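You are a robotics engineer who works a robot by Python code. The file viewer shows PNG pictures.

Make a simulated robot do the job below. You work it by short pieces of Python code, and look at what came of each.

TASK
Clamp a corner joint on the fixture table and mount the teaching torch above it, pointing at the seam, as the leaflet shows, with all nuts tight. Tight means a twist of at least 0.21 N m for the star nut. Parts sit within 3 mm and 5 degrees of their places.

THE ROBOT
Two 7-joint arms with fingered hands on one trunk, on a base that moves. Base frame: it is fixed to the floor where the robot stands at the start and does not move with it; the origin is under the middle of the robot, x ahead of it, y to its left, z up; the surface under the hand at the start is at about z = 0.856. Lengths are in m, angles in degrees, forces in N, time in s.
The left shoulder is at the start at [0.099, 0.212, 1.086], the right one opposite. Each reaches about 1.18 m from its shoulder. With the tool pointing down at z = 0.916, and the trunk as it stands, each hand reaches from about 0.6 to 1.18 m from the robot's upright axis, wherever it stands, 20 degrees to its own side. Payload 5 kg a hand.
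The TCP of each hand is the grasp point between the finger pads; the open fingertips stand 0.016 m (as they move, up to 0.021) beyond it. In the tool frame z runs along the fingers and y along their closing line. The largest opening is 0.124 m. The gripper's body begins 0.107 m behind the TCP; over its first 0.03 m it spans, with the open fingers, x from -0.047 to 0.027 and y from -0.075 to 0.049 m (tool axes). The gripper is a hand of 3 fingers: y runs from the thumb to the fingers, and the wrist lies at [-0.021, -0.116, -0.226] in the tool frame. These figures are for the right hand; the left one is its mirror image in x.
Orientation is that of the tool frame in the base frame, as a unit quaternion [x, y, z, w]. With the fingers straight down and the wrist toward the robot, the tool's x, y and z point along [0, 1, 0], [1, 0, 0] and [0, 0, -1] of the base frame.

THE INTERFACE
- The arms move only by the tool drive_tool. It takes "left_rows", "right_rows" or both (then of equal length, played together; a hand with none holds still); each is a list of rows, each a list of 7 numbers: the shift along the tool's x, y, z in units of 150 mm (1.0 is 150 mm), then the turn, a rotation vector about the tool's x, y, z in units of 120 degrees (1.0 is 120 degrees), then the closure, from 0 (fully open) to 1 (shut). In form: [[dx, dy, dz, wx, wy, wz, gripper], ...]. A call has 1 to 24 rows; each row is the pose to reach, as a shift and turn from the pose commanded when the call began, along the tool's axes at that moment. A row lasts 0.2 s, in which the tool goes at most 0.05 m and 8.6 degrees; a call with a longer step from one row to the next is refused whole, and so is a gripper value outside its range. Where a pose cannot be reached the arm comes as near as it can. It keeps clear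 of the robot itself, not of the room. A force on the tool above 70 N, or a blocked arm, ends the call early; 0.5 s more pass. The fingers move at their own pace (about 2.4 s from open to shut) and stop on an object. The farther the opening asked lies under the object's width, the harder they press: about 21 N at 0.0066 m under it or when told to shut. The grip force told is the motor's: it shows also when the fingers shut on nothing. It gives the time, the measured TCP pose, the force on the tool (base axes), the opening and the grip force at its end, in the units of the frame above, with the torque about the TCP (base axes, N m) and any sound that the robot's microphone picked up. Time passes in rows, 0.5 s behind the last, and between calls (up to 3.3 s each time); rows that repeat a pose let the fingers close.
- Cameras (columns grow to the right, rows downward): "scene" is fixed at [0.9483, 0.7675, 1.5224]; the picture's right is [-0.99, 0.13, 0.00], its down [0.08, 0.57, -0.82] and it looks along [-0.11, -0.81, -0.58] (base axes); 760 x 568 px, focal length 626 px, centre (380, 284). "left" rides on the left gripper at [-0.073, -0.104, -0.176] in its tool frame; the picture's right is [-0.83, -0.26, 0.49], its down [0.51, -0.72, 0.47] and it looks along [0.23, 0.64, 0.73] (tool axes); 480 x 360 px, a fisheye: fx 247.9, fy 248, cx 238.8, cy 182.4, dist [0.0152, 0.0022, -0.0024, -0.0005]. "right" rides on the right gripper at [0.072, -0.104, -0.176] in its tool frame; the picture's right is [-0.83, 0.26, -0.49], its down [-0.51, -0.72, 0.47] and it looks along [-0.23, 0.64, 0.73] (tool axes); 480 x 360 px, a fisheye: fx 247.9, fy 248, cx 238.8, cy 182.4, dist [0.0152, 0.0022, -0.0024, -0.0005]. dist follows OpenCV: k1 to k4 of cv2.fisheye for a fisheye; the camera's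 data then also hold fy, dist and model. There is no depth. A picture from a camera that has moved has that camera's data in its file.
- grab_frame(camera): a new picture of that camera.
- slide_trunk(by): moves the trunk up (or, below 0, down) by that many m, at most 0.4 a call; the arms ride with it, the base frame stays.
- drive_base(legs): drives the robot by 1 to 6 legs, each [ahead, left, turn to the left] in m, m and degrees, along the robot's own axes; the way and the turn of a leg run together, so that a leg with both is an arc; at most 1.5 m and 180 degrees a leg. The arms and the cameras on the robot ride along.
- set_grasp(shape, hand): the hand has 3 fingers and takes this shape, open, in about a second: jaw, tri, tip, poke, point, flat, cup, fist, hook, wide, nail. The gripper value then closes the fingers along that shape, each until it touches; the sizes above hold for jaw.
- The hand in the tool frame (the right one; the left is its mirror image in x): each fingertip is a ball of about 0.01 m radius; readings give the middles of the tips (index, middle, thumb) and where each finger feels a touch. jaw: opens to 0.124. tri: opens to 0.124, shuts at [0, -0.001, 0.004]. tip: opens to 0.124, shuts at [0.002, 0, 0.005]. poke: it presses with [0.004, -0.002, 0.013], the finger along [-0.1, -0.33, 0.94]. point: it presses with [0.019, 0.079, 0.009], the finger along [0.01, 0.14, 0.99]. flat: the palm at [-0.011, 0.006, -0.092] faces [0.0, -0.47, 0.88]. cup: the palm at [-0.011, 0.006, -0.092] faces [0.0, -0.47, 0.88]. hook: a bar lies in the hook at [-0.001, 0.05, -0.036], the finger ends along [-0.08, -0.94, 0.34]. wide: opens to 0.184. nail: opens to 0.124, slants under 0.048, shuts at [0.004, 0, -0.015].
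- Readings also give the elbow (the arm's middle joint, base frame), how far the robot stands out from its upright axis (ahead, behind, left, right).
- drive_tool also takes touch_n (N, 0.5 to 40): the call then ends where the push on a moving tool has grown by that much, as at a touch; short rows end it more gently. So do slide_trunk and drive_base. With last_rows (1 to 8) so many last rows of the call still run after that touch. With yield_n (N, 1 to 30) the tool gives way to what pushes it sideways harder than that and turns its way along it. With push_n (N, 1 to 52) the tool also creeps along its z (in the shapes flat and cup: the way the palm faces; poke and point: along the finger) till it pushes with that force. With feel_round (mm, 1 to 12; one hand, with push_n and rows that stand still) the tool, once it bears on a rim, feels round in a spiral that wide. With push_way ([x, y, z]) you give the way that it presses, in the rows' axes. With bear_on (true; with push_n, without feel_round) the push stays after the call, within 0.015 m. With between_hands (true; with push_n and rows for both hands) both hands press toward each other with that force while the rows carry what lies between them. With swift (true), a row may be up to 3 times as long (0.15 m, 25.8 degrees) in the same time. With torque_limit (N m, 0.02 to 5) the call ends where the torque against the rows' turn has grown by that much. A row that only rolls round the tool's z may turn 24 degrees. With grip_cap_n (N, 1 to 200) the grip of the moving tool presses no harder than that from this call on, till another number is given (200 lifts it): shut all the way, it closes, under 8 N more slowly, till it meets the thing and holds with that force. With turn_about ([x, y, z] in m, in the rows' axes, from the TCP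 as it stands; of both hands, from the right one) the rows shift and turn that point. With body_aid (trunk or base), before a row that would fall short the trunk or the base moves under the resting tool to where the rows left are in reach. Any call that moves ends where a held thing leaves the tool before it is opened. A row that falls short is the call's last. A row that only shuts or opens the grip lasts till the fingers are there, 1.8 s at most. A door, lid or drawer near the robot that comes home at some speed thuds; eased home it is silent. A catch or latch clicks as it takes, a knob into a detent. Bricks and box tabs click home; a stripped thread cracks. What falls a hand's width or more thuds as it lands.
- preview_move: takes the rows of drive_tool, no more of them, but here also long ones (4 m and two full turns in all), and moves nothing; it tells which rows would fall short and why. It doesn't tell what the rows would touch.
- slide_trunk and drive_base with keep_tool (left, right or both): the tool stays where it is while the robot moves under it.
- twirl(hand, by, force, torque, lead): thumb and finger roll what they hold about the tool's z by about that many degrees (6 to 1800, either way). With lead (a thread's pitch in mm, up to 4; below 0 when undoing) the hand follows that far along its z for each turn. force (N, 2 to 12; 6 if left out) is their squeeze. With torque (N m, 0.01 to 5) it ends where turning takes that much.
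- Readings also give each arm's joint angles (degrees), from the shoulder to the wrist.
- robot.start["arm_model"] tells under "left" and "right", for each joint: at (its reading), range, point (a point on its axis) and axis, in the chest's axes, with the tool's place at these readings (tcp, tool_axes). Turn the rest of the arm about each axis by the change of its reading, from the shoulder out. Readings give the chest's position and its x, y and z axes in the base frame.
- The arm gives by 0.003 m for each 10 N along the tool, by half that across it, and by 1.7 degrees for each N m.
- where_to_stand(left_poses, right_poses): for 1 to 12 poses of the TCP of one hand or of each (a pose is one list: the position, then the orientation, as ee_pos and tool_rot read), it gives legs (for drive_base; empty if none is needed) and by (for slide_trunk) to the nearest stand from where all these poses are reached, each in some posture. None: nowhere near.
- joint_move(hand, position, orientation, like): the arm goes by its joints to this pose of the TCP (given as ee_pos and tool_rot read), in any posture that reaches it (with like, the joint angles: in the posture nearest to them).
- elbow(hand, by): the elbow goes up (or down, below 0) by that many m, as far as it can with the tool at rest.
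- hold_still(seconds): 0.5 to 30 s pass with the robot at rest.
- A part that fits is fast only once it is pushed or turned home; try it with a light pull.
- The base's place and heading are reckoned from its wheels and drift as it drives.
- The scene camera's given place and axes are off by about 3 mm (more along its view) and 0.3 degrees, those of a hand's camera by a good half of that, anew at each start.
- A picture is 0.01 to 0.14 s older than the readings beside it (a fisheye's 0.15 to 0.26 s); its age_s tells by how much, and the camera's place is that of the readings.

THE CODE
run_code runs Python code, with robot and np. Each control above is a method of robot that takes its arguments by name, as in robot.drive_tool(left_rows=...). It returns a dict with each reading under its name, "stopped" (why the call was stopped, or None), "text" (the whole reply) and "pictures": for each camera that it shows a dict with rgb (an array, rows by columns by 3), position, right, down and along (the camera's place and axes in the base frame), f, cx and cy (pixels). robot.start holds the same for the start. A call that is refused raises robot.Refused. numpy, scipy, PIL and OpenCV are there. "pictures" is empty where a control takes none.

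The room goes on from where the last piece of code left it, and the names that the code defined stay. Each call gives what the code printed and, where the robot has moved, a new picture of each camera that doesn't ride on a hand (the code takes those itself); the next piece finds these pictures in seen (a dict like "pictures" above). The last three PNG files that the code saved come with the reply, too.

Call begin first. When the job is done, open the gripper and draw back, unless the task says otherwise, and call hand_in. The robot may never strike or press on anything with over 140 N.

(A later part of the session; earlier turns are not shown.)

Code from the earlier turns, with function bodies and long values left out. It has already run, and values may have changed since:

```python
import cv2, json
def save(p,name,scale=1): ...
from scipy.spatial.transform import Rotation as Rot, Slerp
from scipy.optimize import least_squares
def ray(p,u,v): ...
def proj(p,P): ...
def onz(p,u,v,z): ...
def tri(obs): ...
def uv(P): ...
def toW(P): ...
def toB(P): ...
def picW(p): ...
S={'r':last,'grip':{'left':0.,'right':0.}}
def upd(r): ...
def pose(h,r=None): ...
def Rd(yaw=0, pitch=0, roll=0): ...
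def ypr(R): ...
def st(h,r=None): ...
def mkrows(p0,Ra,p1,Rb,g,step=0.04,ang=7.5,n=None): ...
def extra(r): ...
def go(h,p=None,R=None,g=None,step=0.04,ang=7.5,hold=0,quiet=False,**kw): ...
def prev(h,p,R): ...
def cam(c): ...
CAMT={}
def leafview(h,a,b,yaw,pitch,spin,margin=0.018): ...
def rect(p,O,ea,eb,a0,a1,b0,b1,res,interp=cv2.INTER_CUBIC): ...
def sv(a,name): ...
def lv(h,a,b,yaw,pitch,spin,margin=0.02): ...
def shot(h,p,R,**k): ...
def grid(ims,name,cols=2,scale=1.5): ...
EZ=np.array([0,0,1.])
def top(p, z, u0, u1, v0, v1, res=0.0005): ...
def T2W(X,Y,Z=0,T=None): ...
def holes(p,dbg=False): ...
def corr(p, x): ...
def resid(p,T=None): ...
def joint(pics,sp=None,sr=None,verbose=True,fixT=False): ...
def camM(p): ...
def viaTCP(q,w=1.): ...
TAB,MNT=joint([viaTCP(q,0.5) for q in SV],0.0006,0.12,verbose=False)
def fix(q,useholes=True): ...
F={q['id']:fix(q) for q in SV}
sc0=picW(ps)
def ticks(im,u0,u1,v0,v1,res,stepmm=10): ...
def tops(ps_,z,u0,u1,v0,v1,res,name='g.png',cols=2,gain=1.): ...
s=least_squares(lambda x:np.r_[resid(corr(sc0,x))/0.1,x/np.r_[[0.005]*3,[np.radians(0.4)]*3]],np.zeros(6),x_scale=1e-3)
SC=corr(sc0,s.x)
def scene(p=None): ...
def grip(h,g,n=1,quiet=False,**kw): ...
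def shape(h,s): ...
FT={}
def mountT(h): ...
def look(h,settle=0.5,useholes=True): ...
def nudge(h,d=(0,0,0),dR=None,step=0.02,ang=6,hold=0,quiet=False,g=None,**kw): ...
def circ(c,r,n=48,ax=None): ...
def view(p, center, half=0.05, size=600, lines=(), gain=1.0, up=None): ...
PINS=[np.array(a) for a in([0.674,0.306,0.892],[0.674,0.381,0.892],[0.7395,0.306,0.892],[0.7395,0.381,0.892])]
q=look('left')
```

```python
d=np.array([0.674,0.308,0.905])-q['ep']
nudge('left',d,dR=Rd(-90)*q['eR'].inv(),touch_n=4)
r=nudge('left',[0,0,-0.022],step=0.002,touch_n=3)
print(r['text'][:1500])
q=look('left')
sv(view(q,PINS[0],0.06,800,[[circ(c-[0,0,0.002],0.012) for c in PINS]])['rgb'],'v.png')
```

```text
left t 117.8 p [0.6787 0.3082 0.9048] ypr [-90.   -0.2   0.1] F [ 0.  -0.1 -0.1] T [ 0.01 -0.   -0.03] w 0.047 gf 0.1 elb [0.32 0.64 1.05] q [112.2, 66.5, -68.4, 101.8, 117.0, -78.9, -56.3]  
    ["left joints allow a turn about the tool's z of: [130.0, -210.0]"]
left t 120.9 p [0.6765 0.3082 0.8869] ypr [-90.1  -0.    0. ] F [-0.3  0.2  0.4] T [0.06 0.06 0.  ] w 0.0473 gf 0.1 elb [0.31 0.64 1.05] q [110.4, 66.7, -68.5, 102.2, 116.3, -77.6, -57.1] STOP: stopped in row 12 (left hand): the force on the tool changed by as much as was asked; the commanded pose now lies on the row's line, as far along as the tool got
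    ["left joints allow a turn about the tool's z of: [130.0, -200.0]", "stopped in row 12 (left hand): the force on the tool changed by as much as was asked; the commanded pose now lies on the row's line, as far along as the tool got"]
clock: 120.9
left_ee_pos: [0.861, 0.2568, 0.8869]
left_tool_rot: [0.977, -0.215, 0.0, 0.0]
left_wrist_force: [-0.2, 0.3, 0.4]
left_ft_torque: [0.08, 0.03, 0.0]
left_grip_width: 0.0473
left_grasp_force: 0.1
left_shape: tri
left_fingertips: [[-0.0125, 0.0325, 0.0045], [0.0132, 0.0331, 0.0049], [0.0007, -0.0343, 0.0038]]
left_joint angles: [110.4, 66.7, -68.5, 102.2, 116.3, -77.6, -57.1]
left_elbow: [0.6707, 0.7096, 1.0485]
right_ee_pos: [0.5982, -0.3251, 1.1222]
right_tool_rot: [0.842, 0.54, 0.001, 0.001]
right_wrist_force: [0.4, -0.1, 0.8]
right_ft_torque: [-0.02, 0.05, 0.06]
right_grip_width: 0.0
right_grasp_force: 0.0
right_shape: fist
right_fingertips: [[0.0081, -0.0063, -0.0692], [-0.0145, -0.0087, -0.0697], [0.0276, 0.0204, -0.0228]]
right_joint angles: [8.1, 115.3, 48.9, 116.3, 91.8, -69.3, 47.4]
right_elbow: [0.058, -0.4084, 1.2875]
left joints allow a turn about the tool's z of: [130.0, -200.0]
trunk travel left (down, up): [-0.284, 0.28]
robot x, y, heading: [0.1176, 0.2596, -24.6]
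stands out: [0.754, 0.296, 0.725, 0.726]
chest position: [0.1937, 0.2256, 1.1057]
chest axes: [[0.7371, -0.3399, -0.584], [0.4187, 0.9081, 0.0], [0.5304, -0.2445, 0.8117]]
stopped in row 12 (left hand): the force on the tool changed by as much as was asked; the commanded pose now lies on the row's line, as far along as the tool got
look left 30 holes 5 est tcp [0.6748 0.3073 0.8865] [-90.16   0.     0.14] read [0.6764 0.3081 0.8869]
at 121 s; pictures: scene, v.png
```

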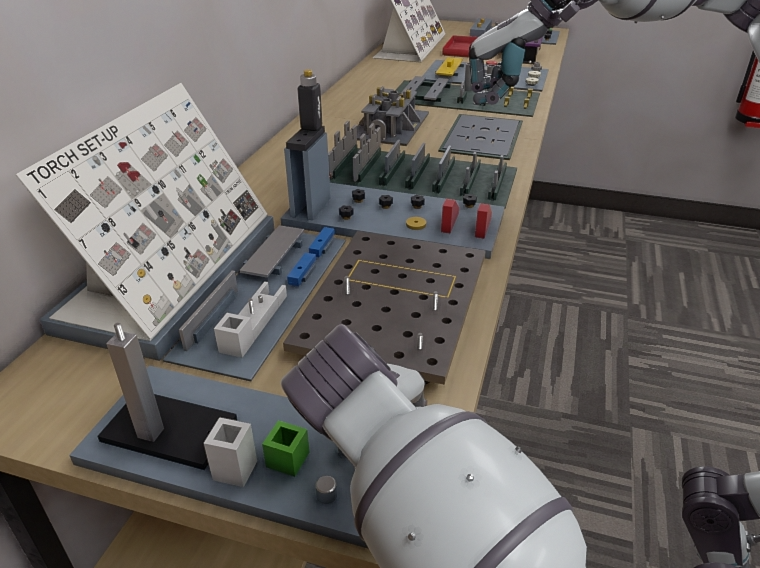

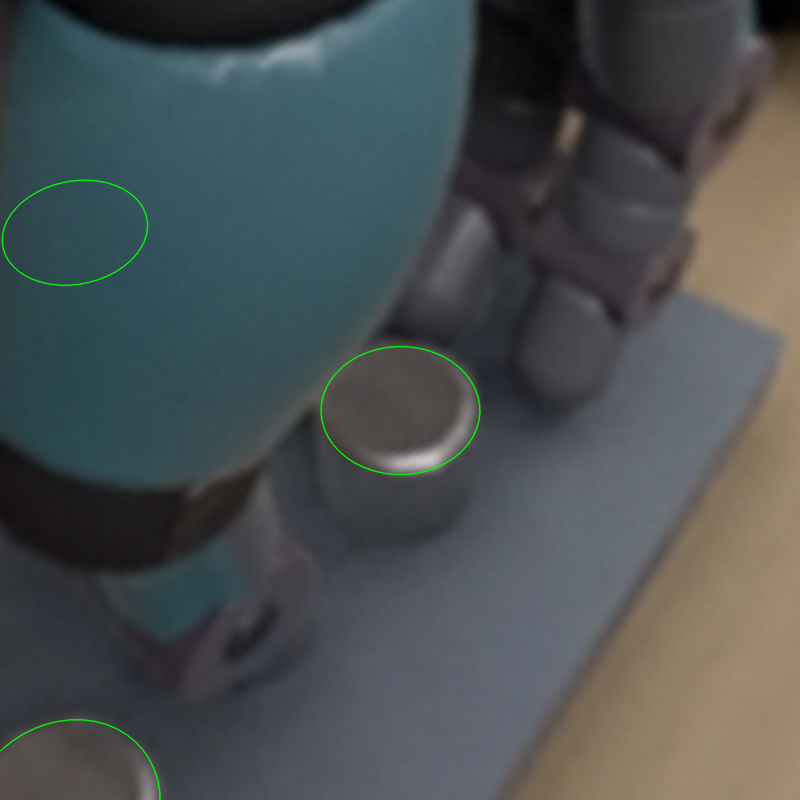

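```python
nudge('left',[-0.0005,0.0005,0.0025],quiet=True)
r=grip('left',1.0,3,grip_cap_n=14)
q1=look('left')
r=nudge('left',[0,0,0.03],step=0.004)
r=nudge('left',[0,0,0.06],step=0.02)
q2=look('left')
pin_t=q1['eR'].inv().apply(PINS[0]-q1['ep']); print('pin top in tool',pin_t, S['r']['left_fingertips'])
c2=q2['ep']+q2['eR'].apply(pin_t)
grid([view(q1,PINS[0],0.05,600,[circ(PINS[0]-[0,0,0.002],0.012)])['rgb'],view(q2,c2,0.05,600,[circ(c2-[0,0,0.002],0.012)])['rgb']],'v.png',2,1)
save(q2,'l.png',2)
```

```text
left t 124.0 p [0.6769 0.3083 0.8879] ypr [-90.1  -0.    0.1] F [ 0.2 -0.1  0.4] T [-0.04 -0.01  0.01] w 0.0178 gf 9.9 elb [0.31 0.64 1.05] q [110.5, 66.6, -68.4, 102.2, 116.3, -77.8, -57.0]  
   tips [[-0.0119, 0.0169, 0.0041], [0.0124, 0.0157, 0.0045], [0.0006, -0.0199, 0.0034]] ['left_touch: [[-0.0084, 0.0113, 0.0049], [0.008, 0.0098, 0.0039], [-0.0006, -0.0106, 0.0027]]', "left joints allow a turn about the tool's z of: [130.0, -200.0]"]
look left 31 holes 4 est tcp [0.6749 0.3068 0.8878] [-90.15   0.02   0.04] read [0.6769 0.3083 0.8879]
left t 126.7 p [0.6755 0.3106 0.9186] ypr [-90.1  -0.    0.1] F [-0.2  0.5 -1.1] T [-0.01 -0.03  0.02] w 0.0168 gf 13.8 elb [0.32 0.64 1.06] q [112.2, 66.4, -66.7, 101.9, 117.1, -80.3, -55.4]  
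    ['left_touch: [[-0.0077, 0.0109, 0.0055], [0.0078, 0.0098, 0.0043], [-0.0003, -0.0105, 0.0027]]', "left joints allow a turn about the tool's z of: [130.0, -210.0]"]
left t 127.8 p [0.6781 0.3062 0.9805] ypr [-90.1  -0.    0.1] F [-0.6 -0.1 -1.4] T [ 0.01 -0.02  0.03] w 0.0169 gf 14.0 elb [0.33 0.63 1.08] q [115.9, 64.7, -64.2, 100.4, 118.6, -85.1, -52.1]  
    ['left_touch: [[-0.0075, 0.0106, 0.0046], [0.0086, 0.0102, 0.0047], [-0.0006, -0.0113, 0.0027]]', "left joints allow a turn about the tool's z of: [130.0, -210.0]"]
look left 32 holes 8 est tcp [0.6764 0.3062 0.9811] [-90.17  -0.03   0.05] read [0.6779 0.3064 0.9807]
pin top in tool [-0.0008  0.0008 -0.0042] [[-0.0119, 0.0169, 0.0041], [0.0132, 0.0163, 0.0046], [-0.0005, -0.0189, 0.0025]]
at 128 s; pictures: scene, v.png, l.png
```

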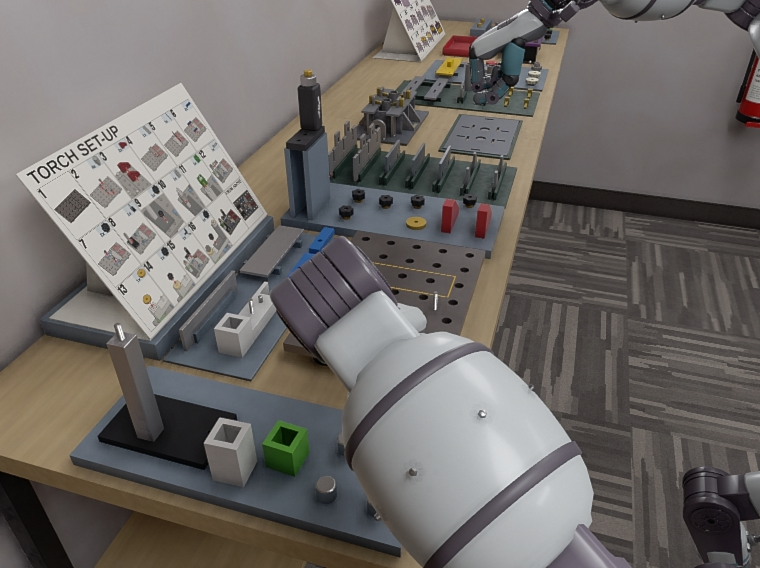

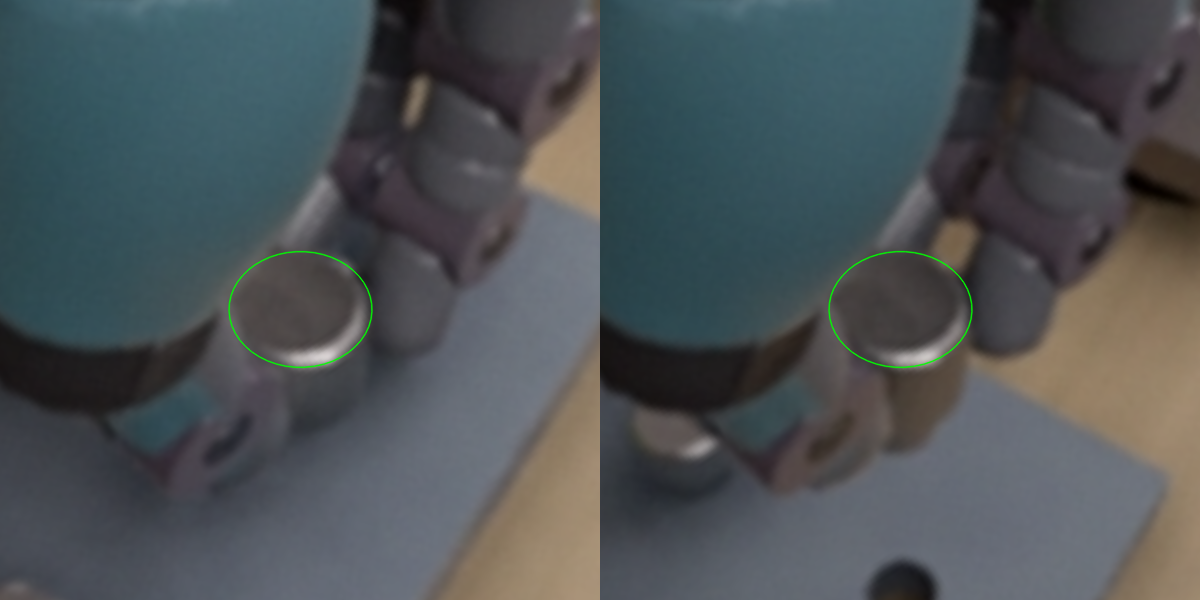

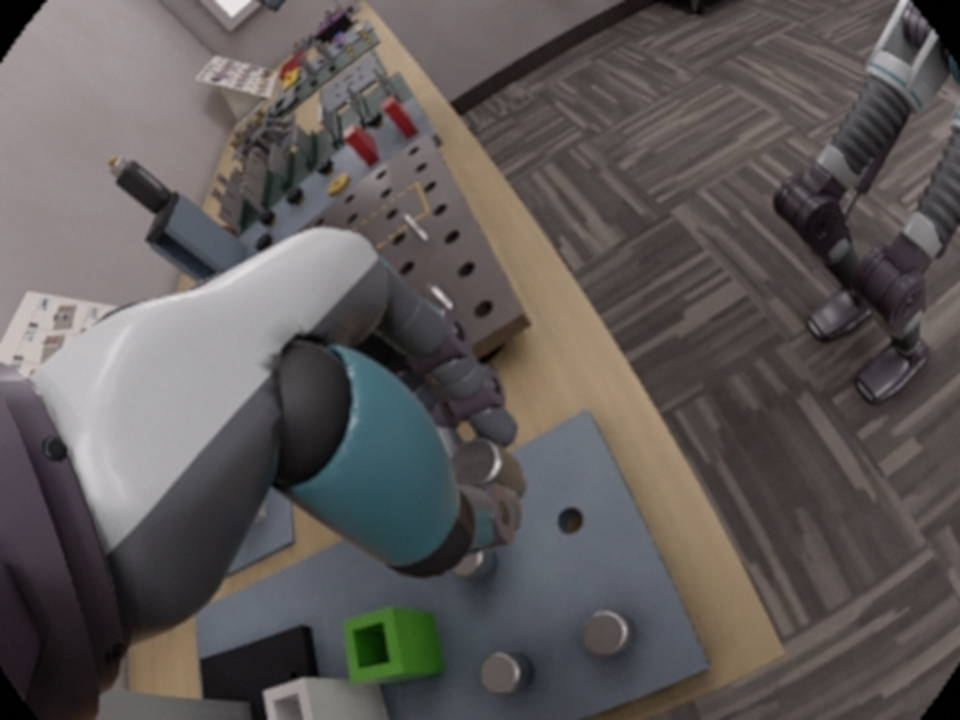

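```python
def servo(h,target,R,off=np.zeros(3),tol=0.0005,n=3,zonly=False,**kw):
    # bring the tool point 'off' to 'target' (W) by own-camera registration
    for i in range(n+1):
        q=look(h); e=np.array(target)-(q['ep']+q['eR'].apply(off)); dR=R*q['eR'].inv()
        print('   err mm',(e*1e3).round(1),'ang',np.degrees(dR.magnitude()).round(2))
        if (np.linalg.norm(e[:2])<tol and abs(e[2])<0.002 and np.degrees(dR.magnitude())<0.4) or i==n: return q
        d=(np.array(target)-R.apply(off))-q['ep']
        nudge(h,d,dR=dR,quiet=True,**kw)
H=T2W(0.05,0.1); Rp=Rd(-90)
go('left',[0.70,0.25,1.0],Rp,quiet=True)
go('left',H-Rp.apply(pin_t)*[1,1,0]+[0,0,0.09],Rp)
go('right',[0.76,-0.27,1.0],Rd(20,10))
q=servo('left',H+[0,0,0.046],Rp,pin_t)
qr=look('right',0)
c=q['ep']+q['eR'].apply(pin_t)
def pinlines(c): return [[circ(c-[0,0,0.002],0.012),circ(c-[0,0,0.02],0.012)],circ(c-[0,0,0.034],0.0075),circ(H,0.008)]
grid([view(p,c-[0,0,0.03],0.05,500,pinlines(c))['rgb'] for p in(q,qr,scene())],'v.png',3,1)
save(qr,'r.png',2)
```

```text
left t 131.5 p [ 0.8641 -0.0469  0.9986] ypr [-90.4   0.2   0.2] F [-0.4 -0.4 -0.8] T [-0.01  0.    0.01] w 0.0168 gf 13.4 elb [0.56 0.34 1.11] q [125.6, 20.1, -72.1, 66.3, 108.3, -79.3, -43.9]  
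    ['left_touch: [[-0.0073, 0.0113, 0.0045], [0.0086, 0.0099, 0.0042], [-0.0008, -0.0118, 0.0032]]', "left joints allow a turn about the tool's z of: [60.0, -210.0]"]
right t 133.1 p [ 0.7596 -0.2682  0.9969] ypr [20.2  9.9 -0.1] F [ 0.3 -0.3  0. ] T [ 0.02 -0.02 -0.02] w 0.0 gf 0.0 elb [ 0.28 -0.62  1.26] q [-8.1, 117.5, 47.1, 115.8, 80.2, -40.6, 38.5]  
    ['left_touch: [[-0.0082, 0.0102, 0.0043], [0.008, 0.0114, 0.0042], [-0.0012, -0.0109, 0.003]]', "right joints allow a turn about the tool's z of: [140.0, -190.0]"]
look left 33 holes 15 est tcp [ 0.8621 -0.0496  0.9979] [-90.4    0.31  -0.03] read [ 0.8643 -0.0484  0.9987]
   err mm [  5.5  -2.1 -52.1] ang 0.51
look left 34 holes 16 est tcp [ 0.8688 -0.0503  0.946 ] [-89.91   0.37  -0.01] read [ 0.872  -0.0493  0.9459]
   err mm [-1.1 -1.4 -0.3] ang 0.39
look left 35 holes 14 est tcp [ 0.867  -0.0515  0.9448] [-89.91  -0.09  -0.21] read [ 0.8688 -0.0506  0.9457]
   err mm [ 0.6 -0.2  1. ] ang 0.24
look left 36 holes 16 est tcp [ 0.8686 -0.052   0.9455] [-89.91  -0.29   0.31] read [ 0.8711 -0.0509  0.9458]
   err mm [-1.   0.4  0.3] ang 0.44
look right 37 holes 22 est tcp [ 0.7596 -0.2682  0.9972] [20.14  9.99  0.06] read [ 0.7595 -0.2683  0.9969]
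at 137 s; pictures: scene, v.png, r.png
```

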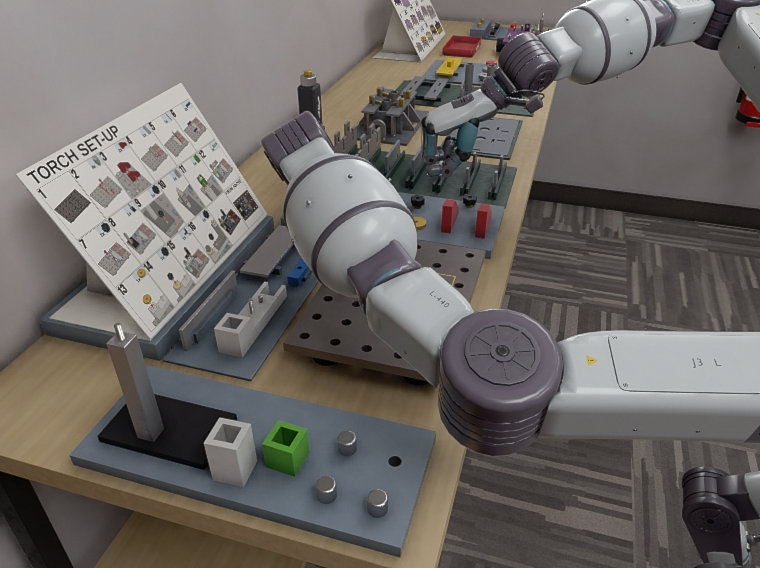

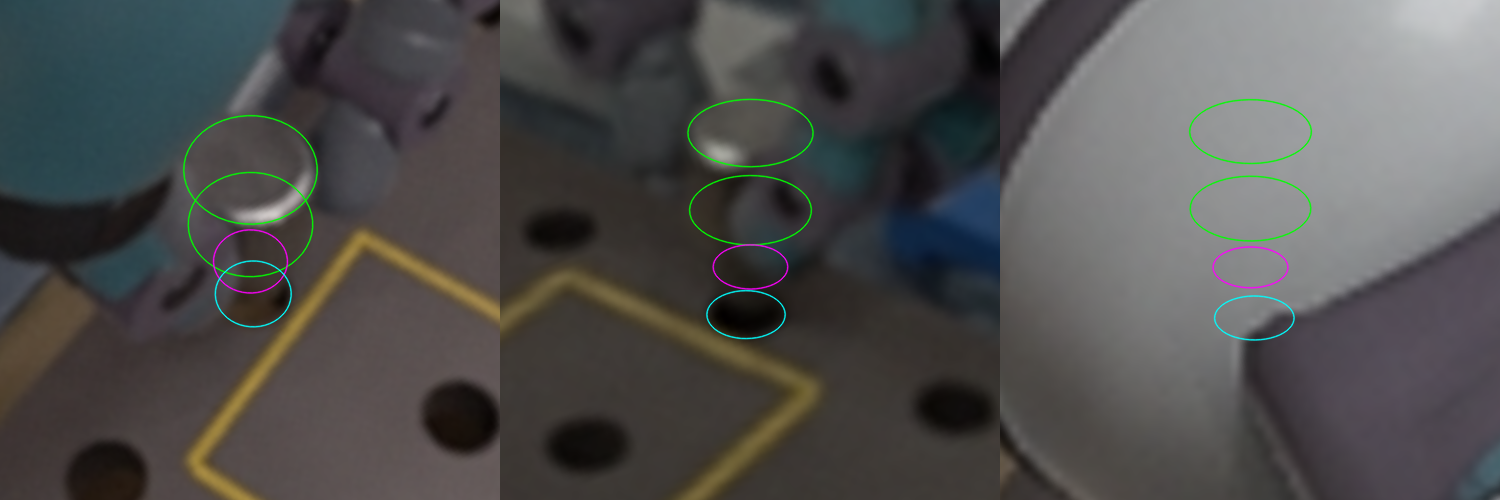

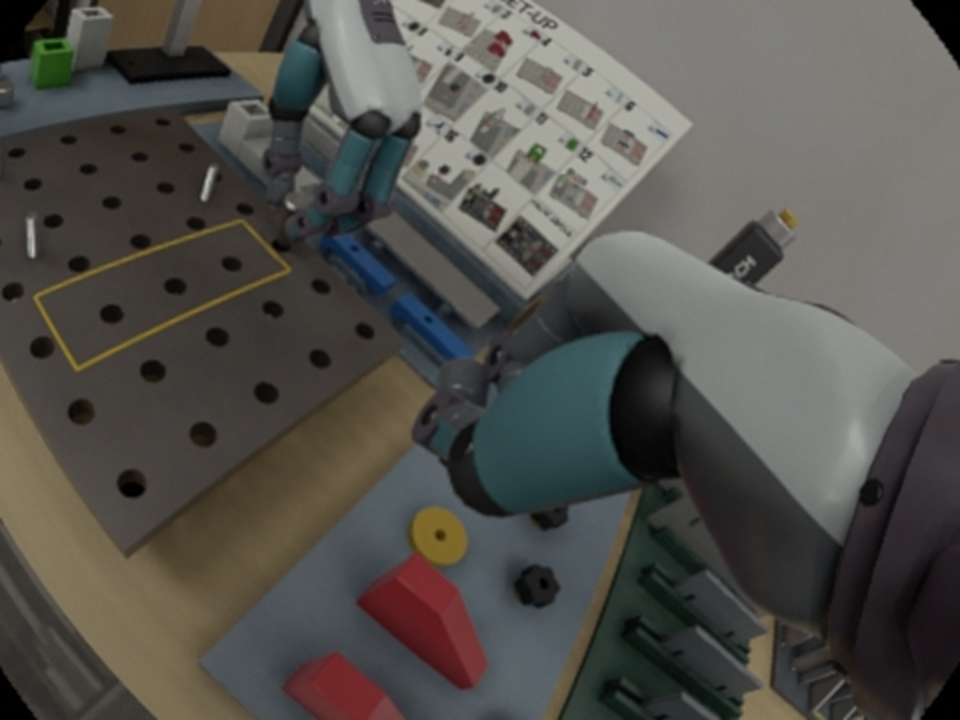

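```python
r=nudge('left',[-0.0005,0.0002,-0.03],step=0.002,touch_n=4)
q=look('left'); c=q['ep']+q['eR'].apply(pin_t); print('pin top rel hole',c-H)
qr=look('right',0)
grid([view(p,c-[0,0,0.02],0.05,500,pinlines(c))['rgb'] for p in(q,qr)],'v.png',3,1)
```

```text
left t 139.2 p [ 0.8689 -0.0505  0.9372] ypr [-89.9  -0.3   0.3] F [ 0.6 -0.5 -1.6] T [0.   0.02 0.05] w 0.0175 gf 14.1 elb [0.56 0.34 1.08] q [121.7, 20.3, -73.5, 67.1, 106.0, -75.7, -45.2] STOP: stopped in row 7 (left hand): the force on the tool changed by as much as was asked; the commanded pose now lies on the row's line, as far along as the tool got
    ['left_touch: [[-0.0091, 0.0115, 0.0055], [0.0082, 0.0096, 0.0043], [-0.0012, -0.011, 0.003]]', "left joints allow a turn about the tool's z of: [60.0, -220.0]", "stopped in row 7 (left hand): the force on the tool changed by as much as was asked; the commanded pose now lies on the row's line, as far along as the tool got"]
look left 38 holes 14 est tcp [ 0.8682 -0.0517  0.9378] [-89.92  -0.24   0.29] read [ 0.8703 -0.0509  0.9384]
pin top rel hole [ 0.0006 -0.0001  0.038 ]
look right 39 holes 22 est tcp [ 0.7594 -0.2682  0.9974] [20.14 10.02  0.04] read [ 0.7594 -0.2683  0.997 ]
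at 140 s; pictures: scene, v.png
```

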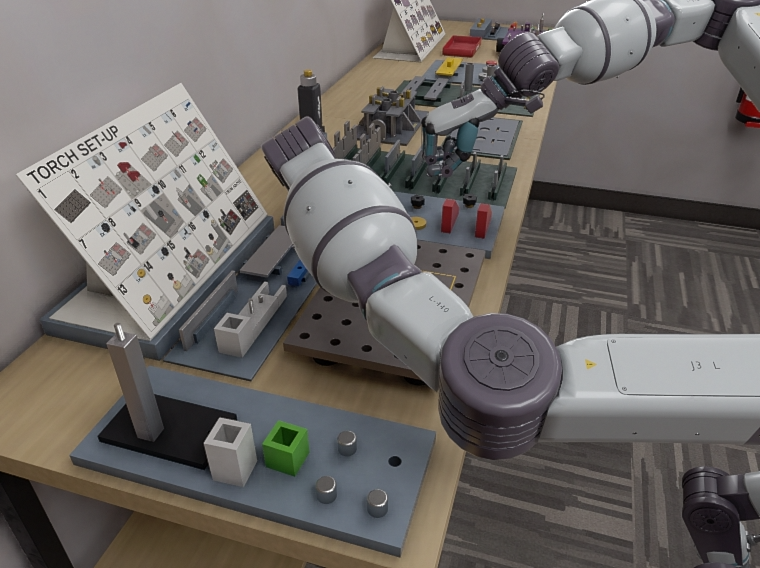

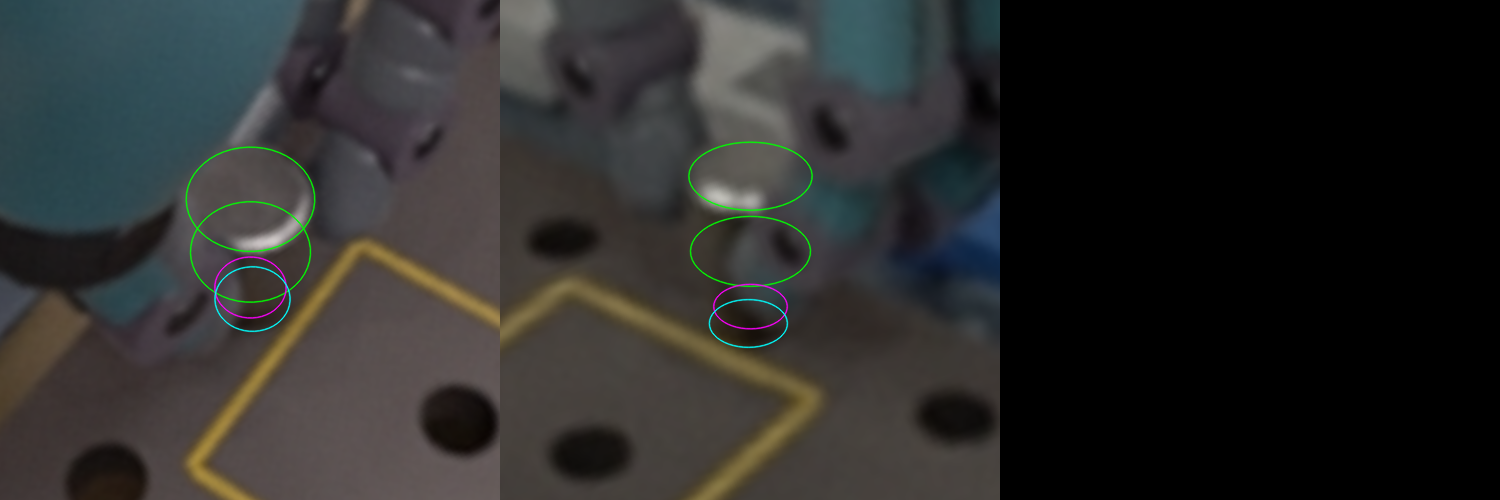

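```python
def feel(h,mm=3,push=8,n=6,**kw):
    r=upd(robot.drive_tool(**{h+'_rows':[[0,0,0,0,0,0,S['grip'][h]]]*n},push_n=push,feel_round=mm,**kw)); st(h); print('   ',extra(r)); return r
r=feel('left',3,8)
q=look('left'); c=q['ep']+q['eR'].apply(pin_t); print('pin top rel hole',c-H)
qr=look('right',0)
grid([view(p,c-[0,0,0.02],0.05,500,pinlines(c))['rgb'] for p in(q,qr)],'v.png',3,1)
```

```text
left t 157.4 p [ 0.8688 -0.0521  0.9236] ypr [-89.8  -0.1   0.4] F [ 3.7 -0.4  1.2] T [-0.01 -0.04  0.  ] w 0.0147 gf 14.0 elb [0.56 0.34 1.06] q [119.1, 20.1, -70.5, 67.7, 102.9, -76.4, -44.9]  
    ['left_touch: [[-0.0084, 0.0111, 0.0047], [0.0077, 0.0106, 0.0036], [-0.0008, -0.0108, 0.0031]]', "left joints allow a turn about the tool's z of: [60.0, -220.0]", 'the left tool went since the first touch: [-0.0011, 0.0002, 0.0001]']
look left 40 holes 11 est tcp [ 0.8669 -0.052   0.9236] [-89.84  -0.12   0.46] read [ 0.8689 -0.0522  0.9235]
pin top rel hole [-0.0008 -0.0004  0.0238]
look right 41 holes 21 est tcp [ 0.7593 -0.2683  0.9975] [20.13 10.01  0.05] read [ 0.7593 -0.2684  0.9971]
at 158 s; pictures: scene, v.png
```

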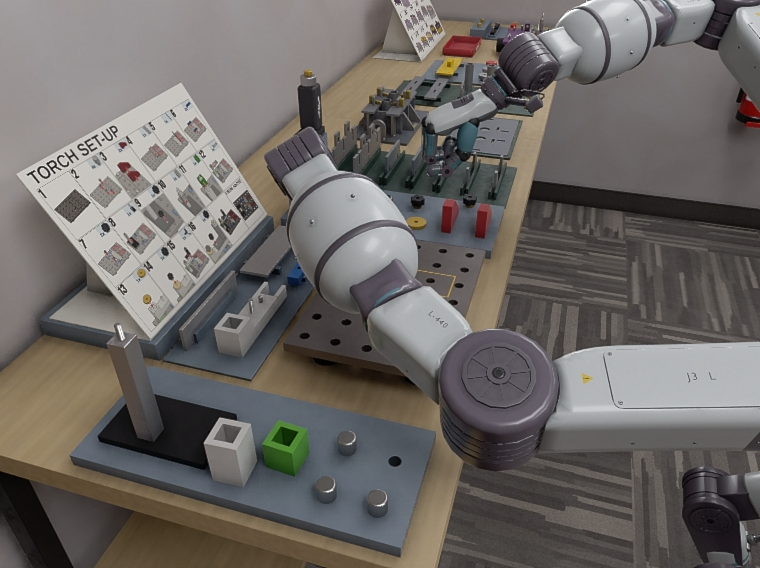

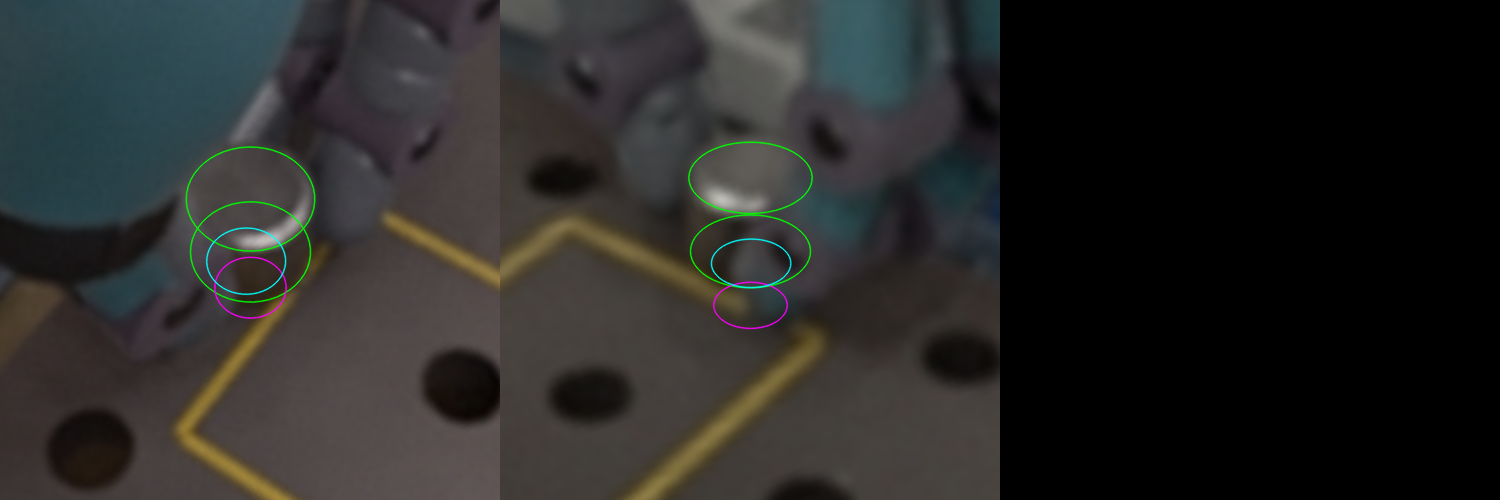

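```python
grip('left',0.66,2)
r=nudge('left',[0,0,-0.012],step=0.001,touch_n=3)
q=look('left')
nudge('left',[0,0,0.07],quiet=True)
q=look('left'); qr=look('right',0)
c=H+[0,0,0.02]
grid([view(p,c-[0,0,0.01],0.035,500,[[circ(c-[0,0,0.002],0.012),circ(c-[0,0,0.02],0.012)]],gain=1.5)['rgb'] for p in(q,qr)],'v.png',3,1)
```

```text
left t 159.9 p [ 0.8689 -0.0521  0.9235] ypr [-89.8  -0.2   0.4] F [-0.3 -0.3 -0.1] T [-0.    0.01 -0.04] w 0.0409 gf 0.0 elb [0.56 0.35 1.05] q [119.1, 20.0, -70.5, 67.6, 103.0, -76.6, -45.0]  
   tips [[-0.0116, 0.0313, 0.0048], [0.0131, 0.0297, 0.0037], [-0.0001, -0.0317, 0.0039]] ["left joints allow a turn about the tool's z of: [60.0, -220.0]"]
left t 160.9 p [ 0.8671 -0.0511  0.9222] ypr [-89.9  -0.2   0.2] F [0.  0.7 0.4] T [ 0.02 -0.01  0.  ] w 0.0408 gf 0.0 elb [0.56 0.34 1.06] q [119.0, 20.1, -70.5, 67.9, 102.8, -76.6, -44.8] STOP: stopped in row 2 (left hand): the force on the tool changed by as much as was asked; the commanded pose now lies on the row's line, as far along as the tool got
    ["left joints allow a turn about the tool's z of: [60.0, -220.0]", "stopped in row 2 (left hand): the force on the tool changed by as much as was asked; the commanded pose now lies on the row's line, as far along as the tool got"]
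look left 42 holes 11 est tcp [ 0.8656 -0.052   0.9227] [-89.9   -0.18   0.36] read [ 0.8671 -0.0511  0.9221]
look left 43 holes 15 est tcp [ 0.8656 -0.0512  0.9912] [-89.9   -0.28   0.32] read [ 0.8667 -0.0503  0.9923]
look right 44 holes 23 est tcp [ 0.7596 -0.2682  0.9971] [20.13 10.    0.04] read [ 0.7595 -0.2696  0.9969]
at 163 s; pictures: scene, v.png
```

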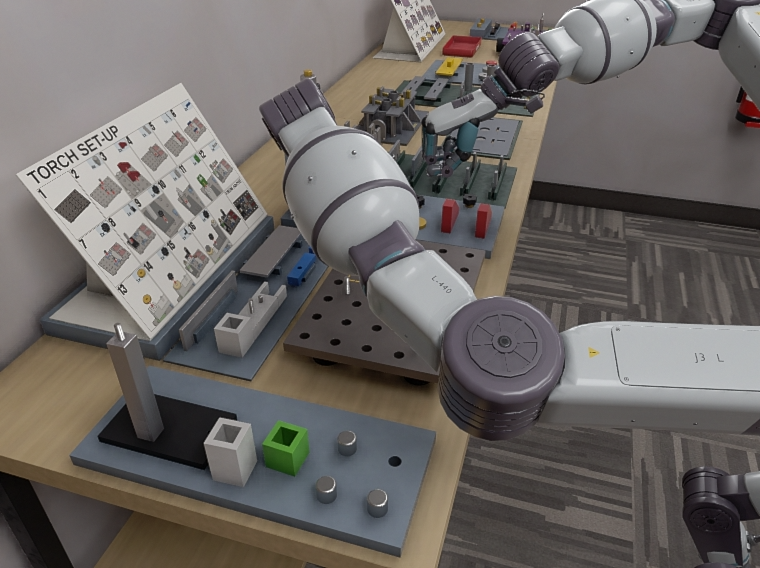

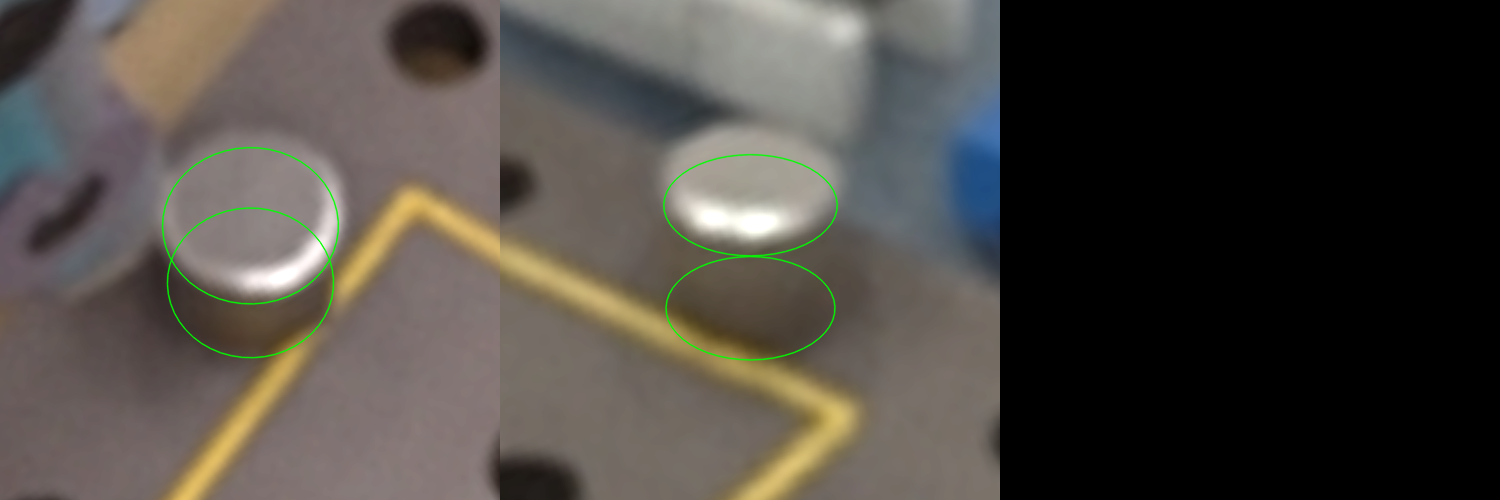

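```python
def push(h,n=8,rows=8,**kw):
    r=upd(robot.drive_tool(**{h+'_rows':[[0,0,0,0,0,0,S['grip'][h]]]*rows},push_n=n,**kw)); st(h); print('   ',[e for e in extra(r) if 'joints allow' not in e]); return r
_extra=extra
def extra(r): return [l for l in _extra(r) if 'joints allow' not in l and not l.startswith('stopped in')]
PINS=[np.array(a) for a in([0.674,0.306,0.8905],[0.674,0.381,0.8905],[0.7395,0.306,0.8905],[0.7395,0.381,0.8905])]
def pick_pin(i):
    global pin_t
    P=PINS[i]; Rp=Rd(-90)
    p,_=pose('left')
    if p[2]<0.985: nudge('left',[0,0,0.99-p[2]],quiet=True)
    go('left',[P[0]+0.002,P[1]+0.001,0.99],Rp,g=0.63,quiet=True)
    go('left',[P[0]+0.002,P[1]+0.001,0.925],Rp,quiet=True)
    q=servo('left',[P[0],P[1]+0.0008,0.915],Rp,tol=0.0008,n=2)
    r=nudge('left',[0,0,0.8885-q['ep'][2]],step=0.004,touch_n=4)
    assert pose('left')[0][2]<0.892
    r=grip('left',1.0,4,grip_cap_n=14)
    q1=look('left')
    pin_t=q1['eR'].inv().apply(P-q1['ep']); print('pin_t',pin_t)
    nudge('left',[0,0,0.025],step=0.004,quiet=True)
    nudge('left',[0,0,0.08],step=0.03)
    q2=look('left'); c2=q2['ep']+q2['eR'].apply(pin_t)
    return [view(q1,P,0.05,500,[circ(P-[0,0,0.001],0.012)])['rgb'],view(q2,c2,0.05,500,[circ(c2-[0,0,0.001],0.012)])['rgb']]
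def hover_pin(X,Y,yaw=-90):
    global H
    H=T2W(X,Y); Rp=Rd(yaw)
    go('left',H-Rp.apply(pin_t)*[1,1,0]+[0.002,0.001,0.09],Rp,quiet=True)
    q=servo('left',H+[0,0,0.044],Rp,pin_t,tol=0.0008,touch_n=5)
    c=q['ep']+q['eR'].apply(pin_t)
    return [view(q,c,0.05,500,[circ(c-[0,0,0.001],0.012),circ(H,0.008)])['rgb']]
def seat_pin():
    r=nudge('left',[0,0,-0.026],step=0.002,touch_n=5)
    if pose('left')[0][2]>0.926: push('left',7,10)
    if pose('left')[0][2]>0.926: feel('left',3,8)
    z=pose('left')[0][2]; print('seat z',z)
    if z<0.926:
        grip('left',0.68,2,quiet=True); nudge('left',[0,0,0.07],step=0.015,quiet=True)
    q=look('left'); qr=look('right',0); c=H+[0,0,0.022]
    return [view(p,c-[0,0,0.01],0.035,500,[[circ(c-[0,0,0.002],0.012),circ(H,0.012)]],gain=1.5)['rgb'] for p in(q,qr)]
ims=pick_pin(2); ims+=hover_pin(0,0.05,-88); grid(ims,'v.png',3,1)
```

```text
look left 45 holes 12 est tcp [0.7397 0.3065 0.9227] [-90.42  -0.06   0.2 ] read [0.7424 0.3071 0.9223]
   err mm [-0.2  0.3 -7.7] ang 0.47
look left 46 holes 11 est tcp [0.7394 0.3063 0.9153] [-89.94   0.06  -0.25] read [0.7418 0.307  0.9154]
   err mm [ 0.1  0.5 -0.3] ang 0.27
left t 169.9 p [0.7409 0.3072 0.8877] ypr [-89.9  -0.1  -0.2] F [-0.   0.1 -0.2] T [-0.01 -0.02  0.02] w 0.0445 gf 0.1 elb [0.37 0.61 1.03] q [108.5, 58.7, -63.1, 91.1, 113.1, -83.0, -58.9]  
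left t 172.0 p [0.741  0.3073 0.8874] ypr [-89.9   0.   -0.2] F [-0.9 -0.9  0.2] T [-0.    0.03  0.02] w 0.0174 gf 9.1 elb [0.37 0.61 1.03] q [108.5, 58.7, -63.1, 91.1, 113.1, -83.0, -58.9]  
   tips [[-0.0132, 0.0158, 0.0047], [0.0126, 0.0165, 0.0036], [-0.0003, -0.0202, 0.0029]] ['left_touch: [[-0.0073, 0.0104, 0.004], [0.0071, 0.0102, 0.0039], [0.0, -0.0117, 0.0035]]']
look left 47 holes 7 est tcp [0.7393 0.3071 0.8888] [-90.01   0.08  -0.3 ] read [0.7409 0.3072 0.8873]
pin_t [ 0.0002  0.0011 -0.0017]
left t 175.3 p [0.7397 0.3094 0.9933] ypr [-89.9   0.   -0.2] F [ 0.8  0.2 -0.7] T [-0.02  0.   -0.01] w 0.0157 gf 14.3 elb [0.39 0.6  1.07] q [116.5, 57.3, -61.4, 89.2, 116.0, -90.2, -54.1]  
    ['left_touch: [[-0.0089, 0.01, 0.0055], [0.0076, 0.0101, 0.0042], [-0.0011, -0.0115, 0.0046]]']
look left 48 holes 14 est tcp [0.7381 0.3076 0.9939] [-89.92   0.09  -0.28] read [0.7397 0.3093 0.9932]
look left 49 holes 16 est tcp [ 0.814  -0.0043  0.9933] [-87.91   0.13  -0.1 ] read [ 0.8152 -0.0028  0.9942]
   err mm [  2.2   2.6 -47. ] ang 0.19
look left 50 holes 14 est tcp [ 0.8191 -0.0035  0.9478] [-87.92   0.11   0.39] read [ 0.8207 -0.0024  0.9478]
   err mm [-2.9  1.8 -1.5] ang 0.42
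look left 51 holes 15 est tcp [ 0.8165 -0.0006  0.946 ] [-87.9   -0.23  -0.28] read [0.8184 0.0001 0.945 ]
   err mm [-0.3 -1.1  0.3] ang 0.38
look left 52 holes 15 est tcp [ 0.8157 -0.0011  0.9465] [-88.42   0.24  -0.12] read [ 0.8178 -0.0002  0.9459]
   err mm [ 0.5 -0.6 -0.2] ang 0.49
at 184 s; pictures: scene, v.png
```

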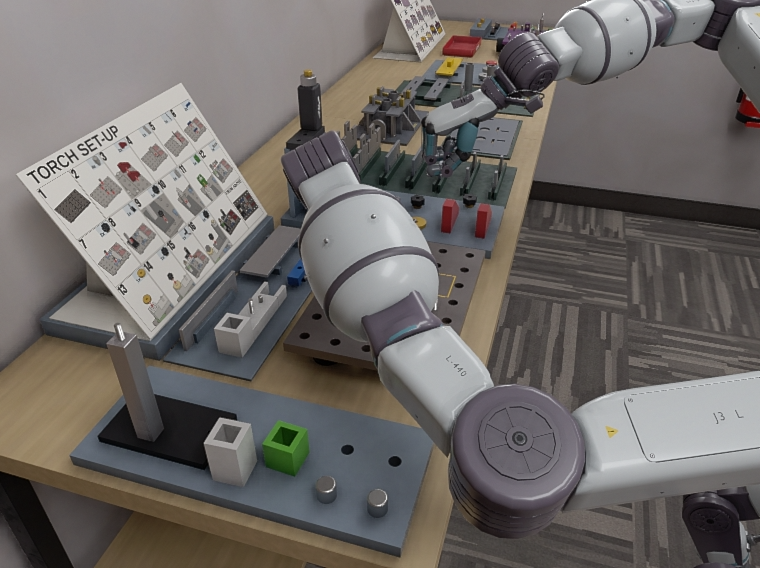

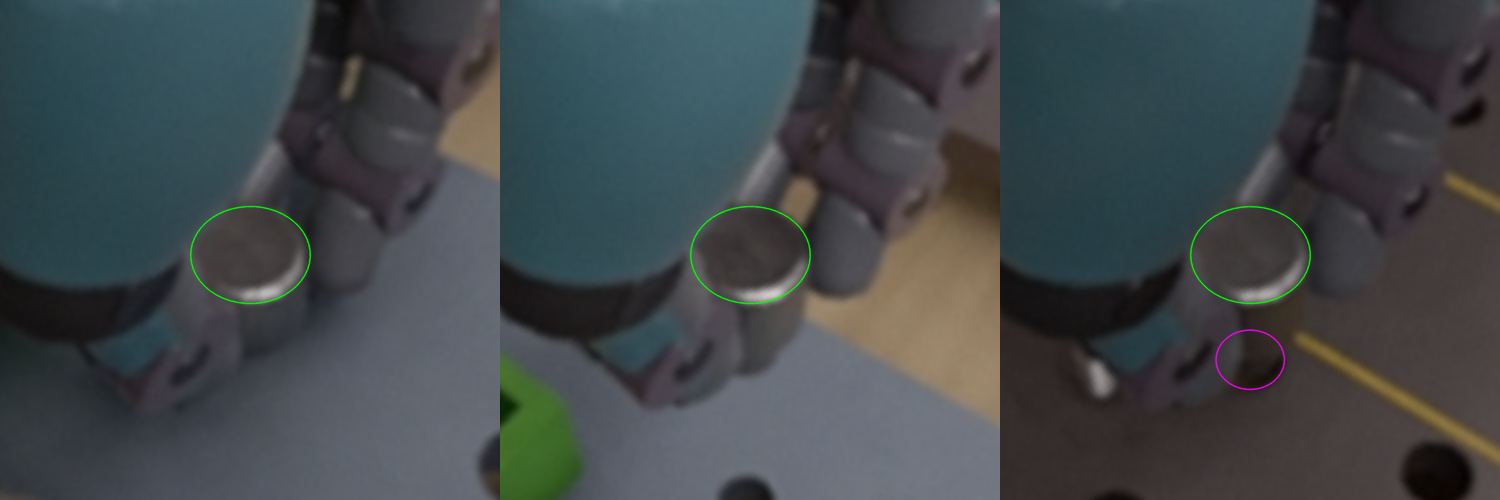

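```python
ims=seat_pin(); grid(ims,'v.png',3,1)
```

```text
left t 186.2 p [ 0.8169 -0.0007  0.9397] ypr [-88.5   0.1  -0.1] F [0.1 0.8 0.8] T [ 0.04 -0.   -0.01] w 0.0155 gf 14.1 elb [0.53 0.41 1.05] q [117.6, 29.1, -68.2, 81.1, 103.0, -77.0, -38.5] STOP: stopped in row 7 (left hand): the force on the tool changed by as much as was asked; the commanded pose now lies on the row's line, as far along as the tool got
    ['left_touch: [[-0.0095, 0.0099, 0.0051], [0.0086, 0.0103, 0.0047], [-0.0003, -0.0104, 0.0038]]']
left t 188.3 p [ 0.8172 -0.001   0.9386] ypr [-88.5   0.2   0. ] F [-0.2 -1.2  5.1] T [-0.01 -0.    0.01] w 0.0173 gf 13.9 elb [0.53 0.41 1.05] q [117.5, 29.1, -68.2, 81.2, 102.9, -76.9, -38.4]  
    ['left_touch: [[-0.0079, 0.0096, 0.0041], [0.008, 0.0102, 0.0036], [0.0, -0.0119, 0.003]]']
left t 193.2 p [ 0.8184 -0.0028  0.9244] ypr [-88.4   0.8  -0.1] F [-0.6 -0.1  0.5] T [-0.01  0.03  0.03] w 0.0143 gf 13.5 elb [0.53 0.42 1.03] q [115.8, 29.1, -67.4, 81.3, 102.1, -76.2, -39.0] STOP: stopped in row 6 (left hand): it sank and bears again, or is held from two sides; the commanded pose is now the measured one
    ['left_touch: [[-0.0087, 0.0098, 0.0048], [0.008, 0.0097, 0.0056], [-0.0009, -0.0123, 0.0045]]', 'the left tool went since the first touch: [0.0005, -0.0019, -0.0141]']
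seat z 0.9244
look left 53 holes 17 est tcp [ 0.819  -0.0035  0.9938] [-88.31   0.88  -0.12] read [ 0.8213 -0.0023  0.9937]
look right 54 holes 23 est tcp [ 0.7595 -0.2682  0.9973] [20.13  9.98  0.06] read [ 0.7604 -0.2679  0.9965]
at 197 s; pictures: scene, v.png
```

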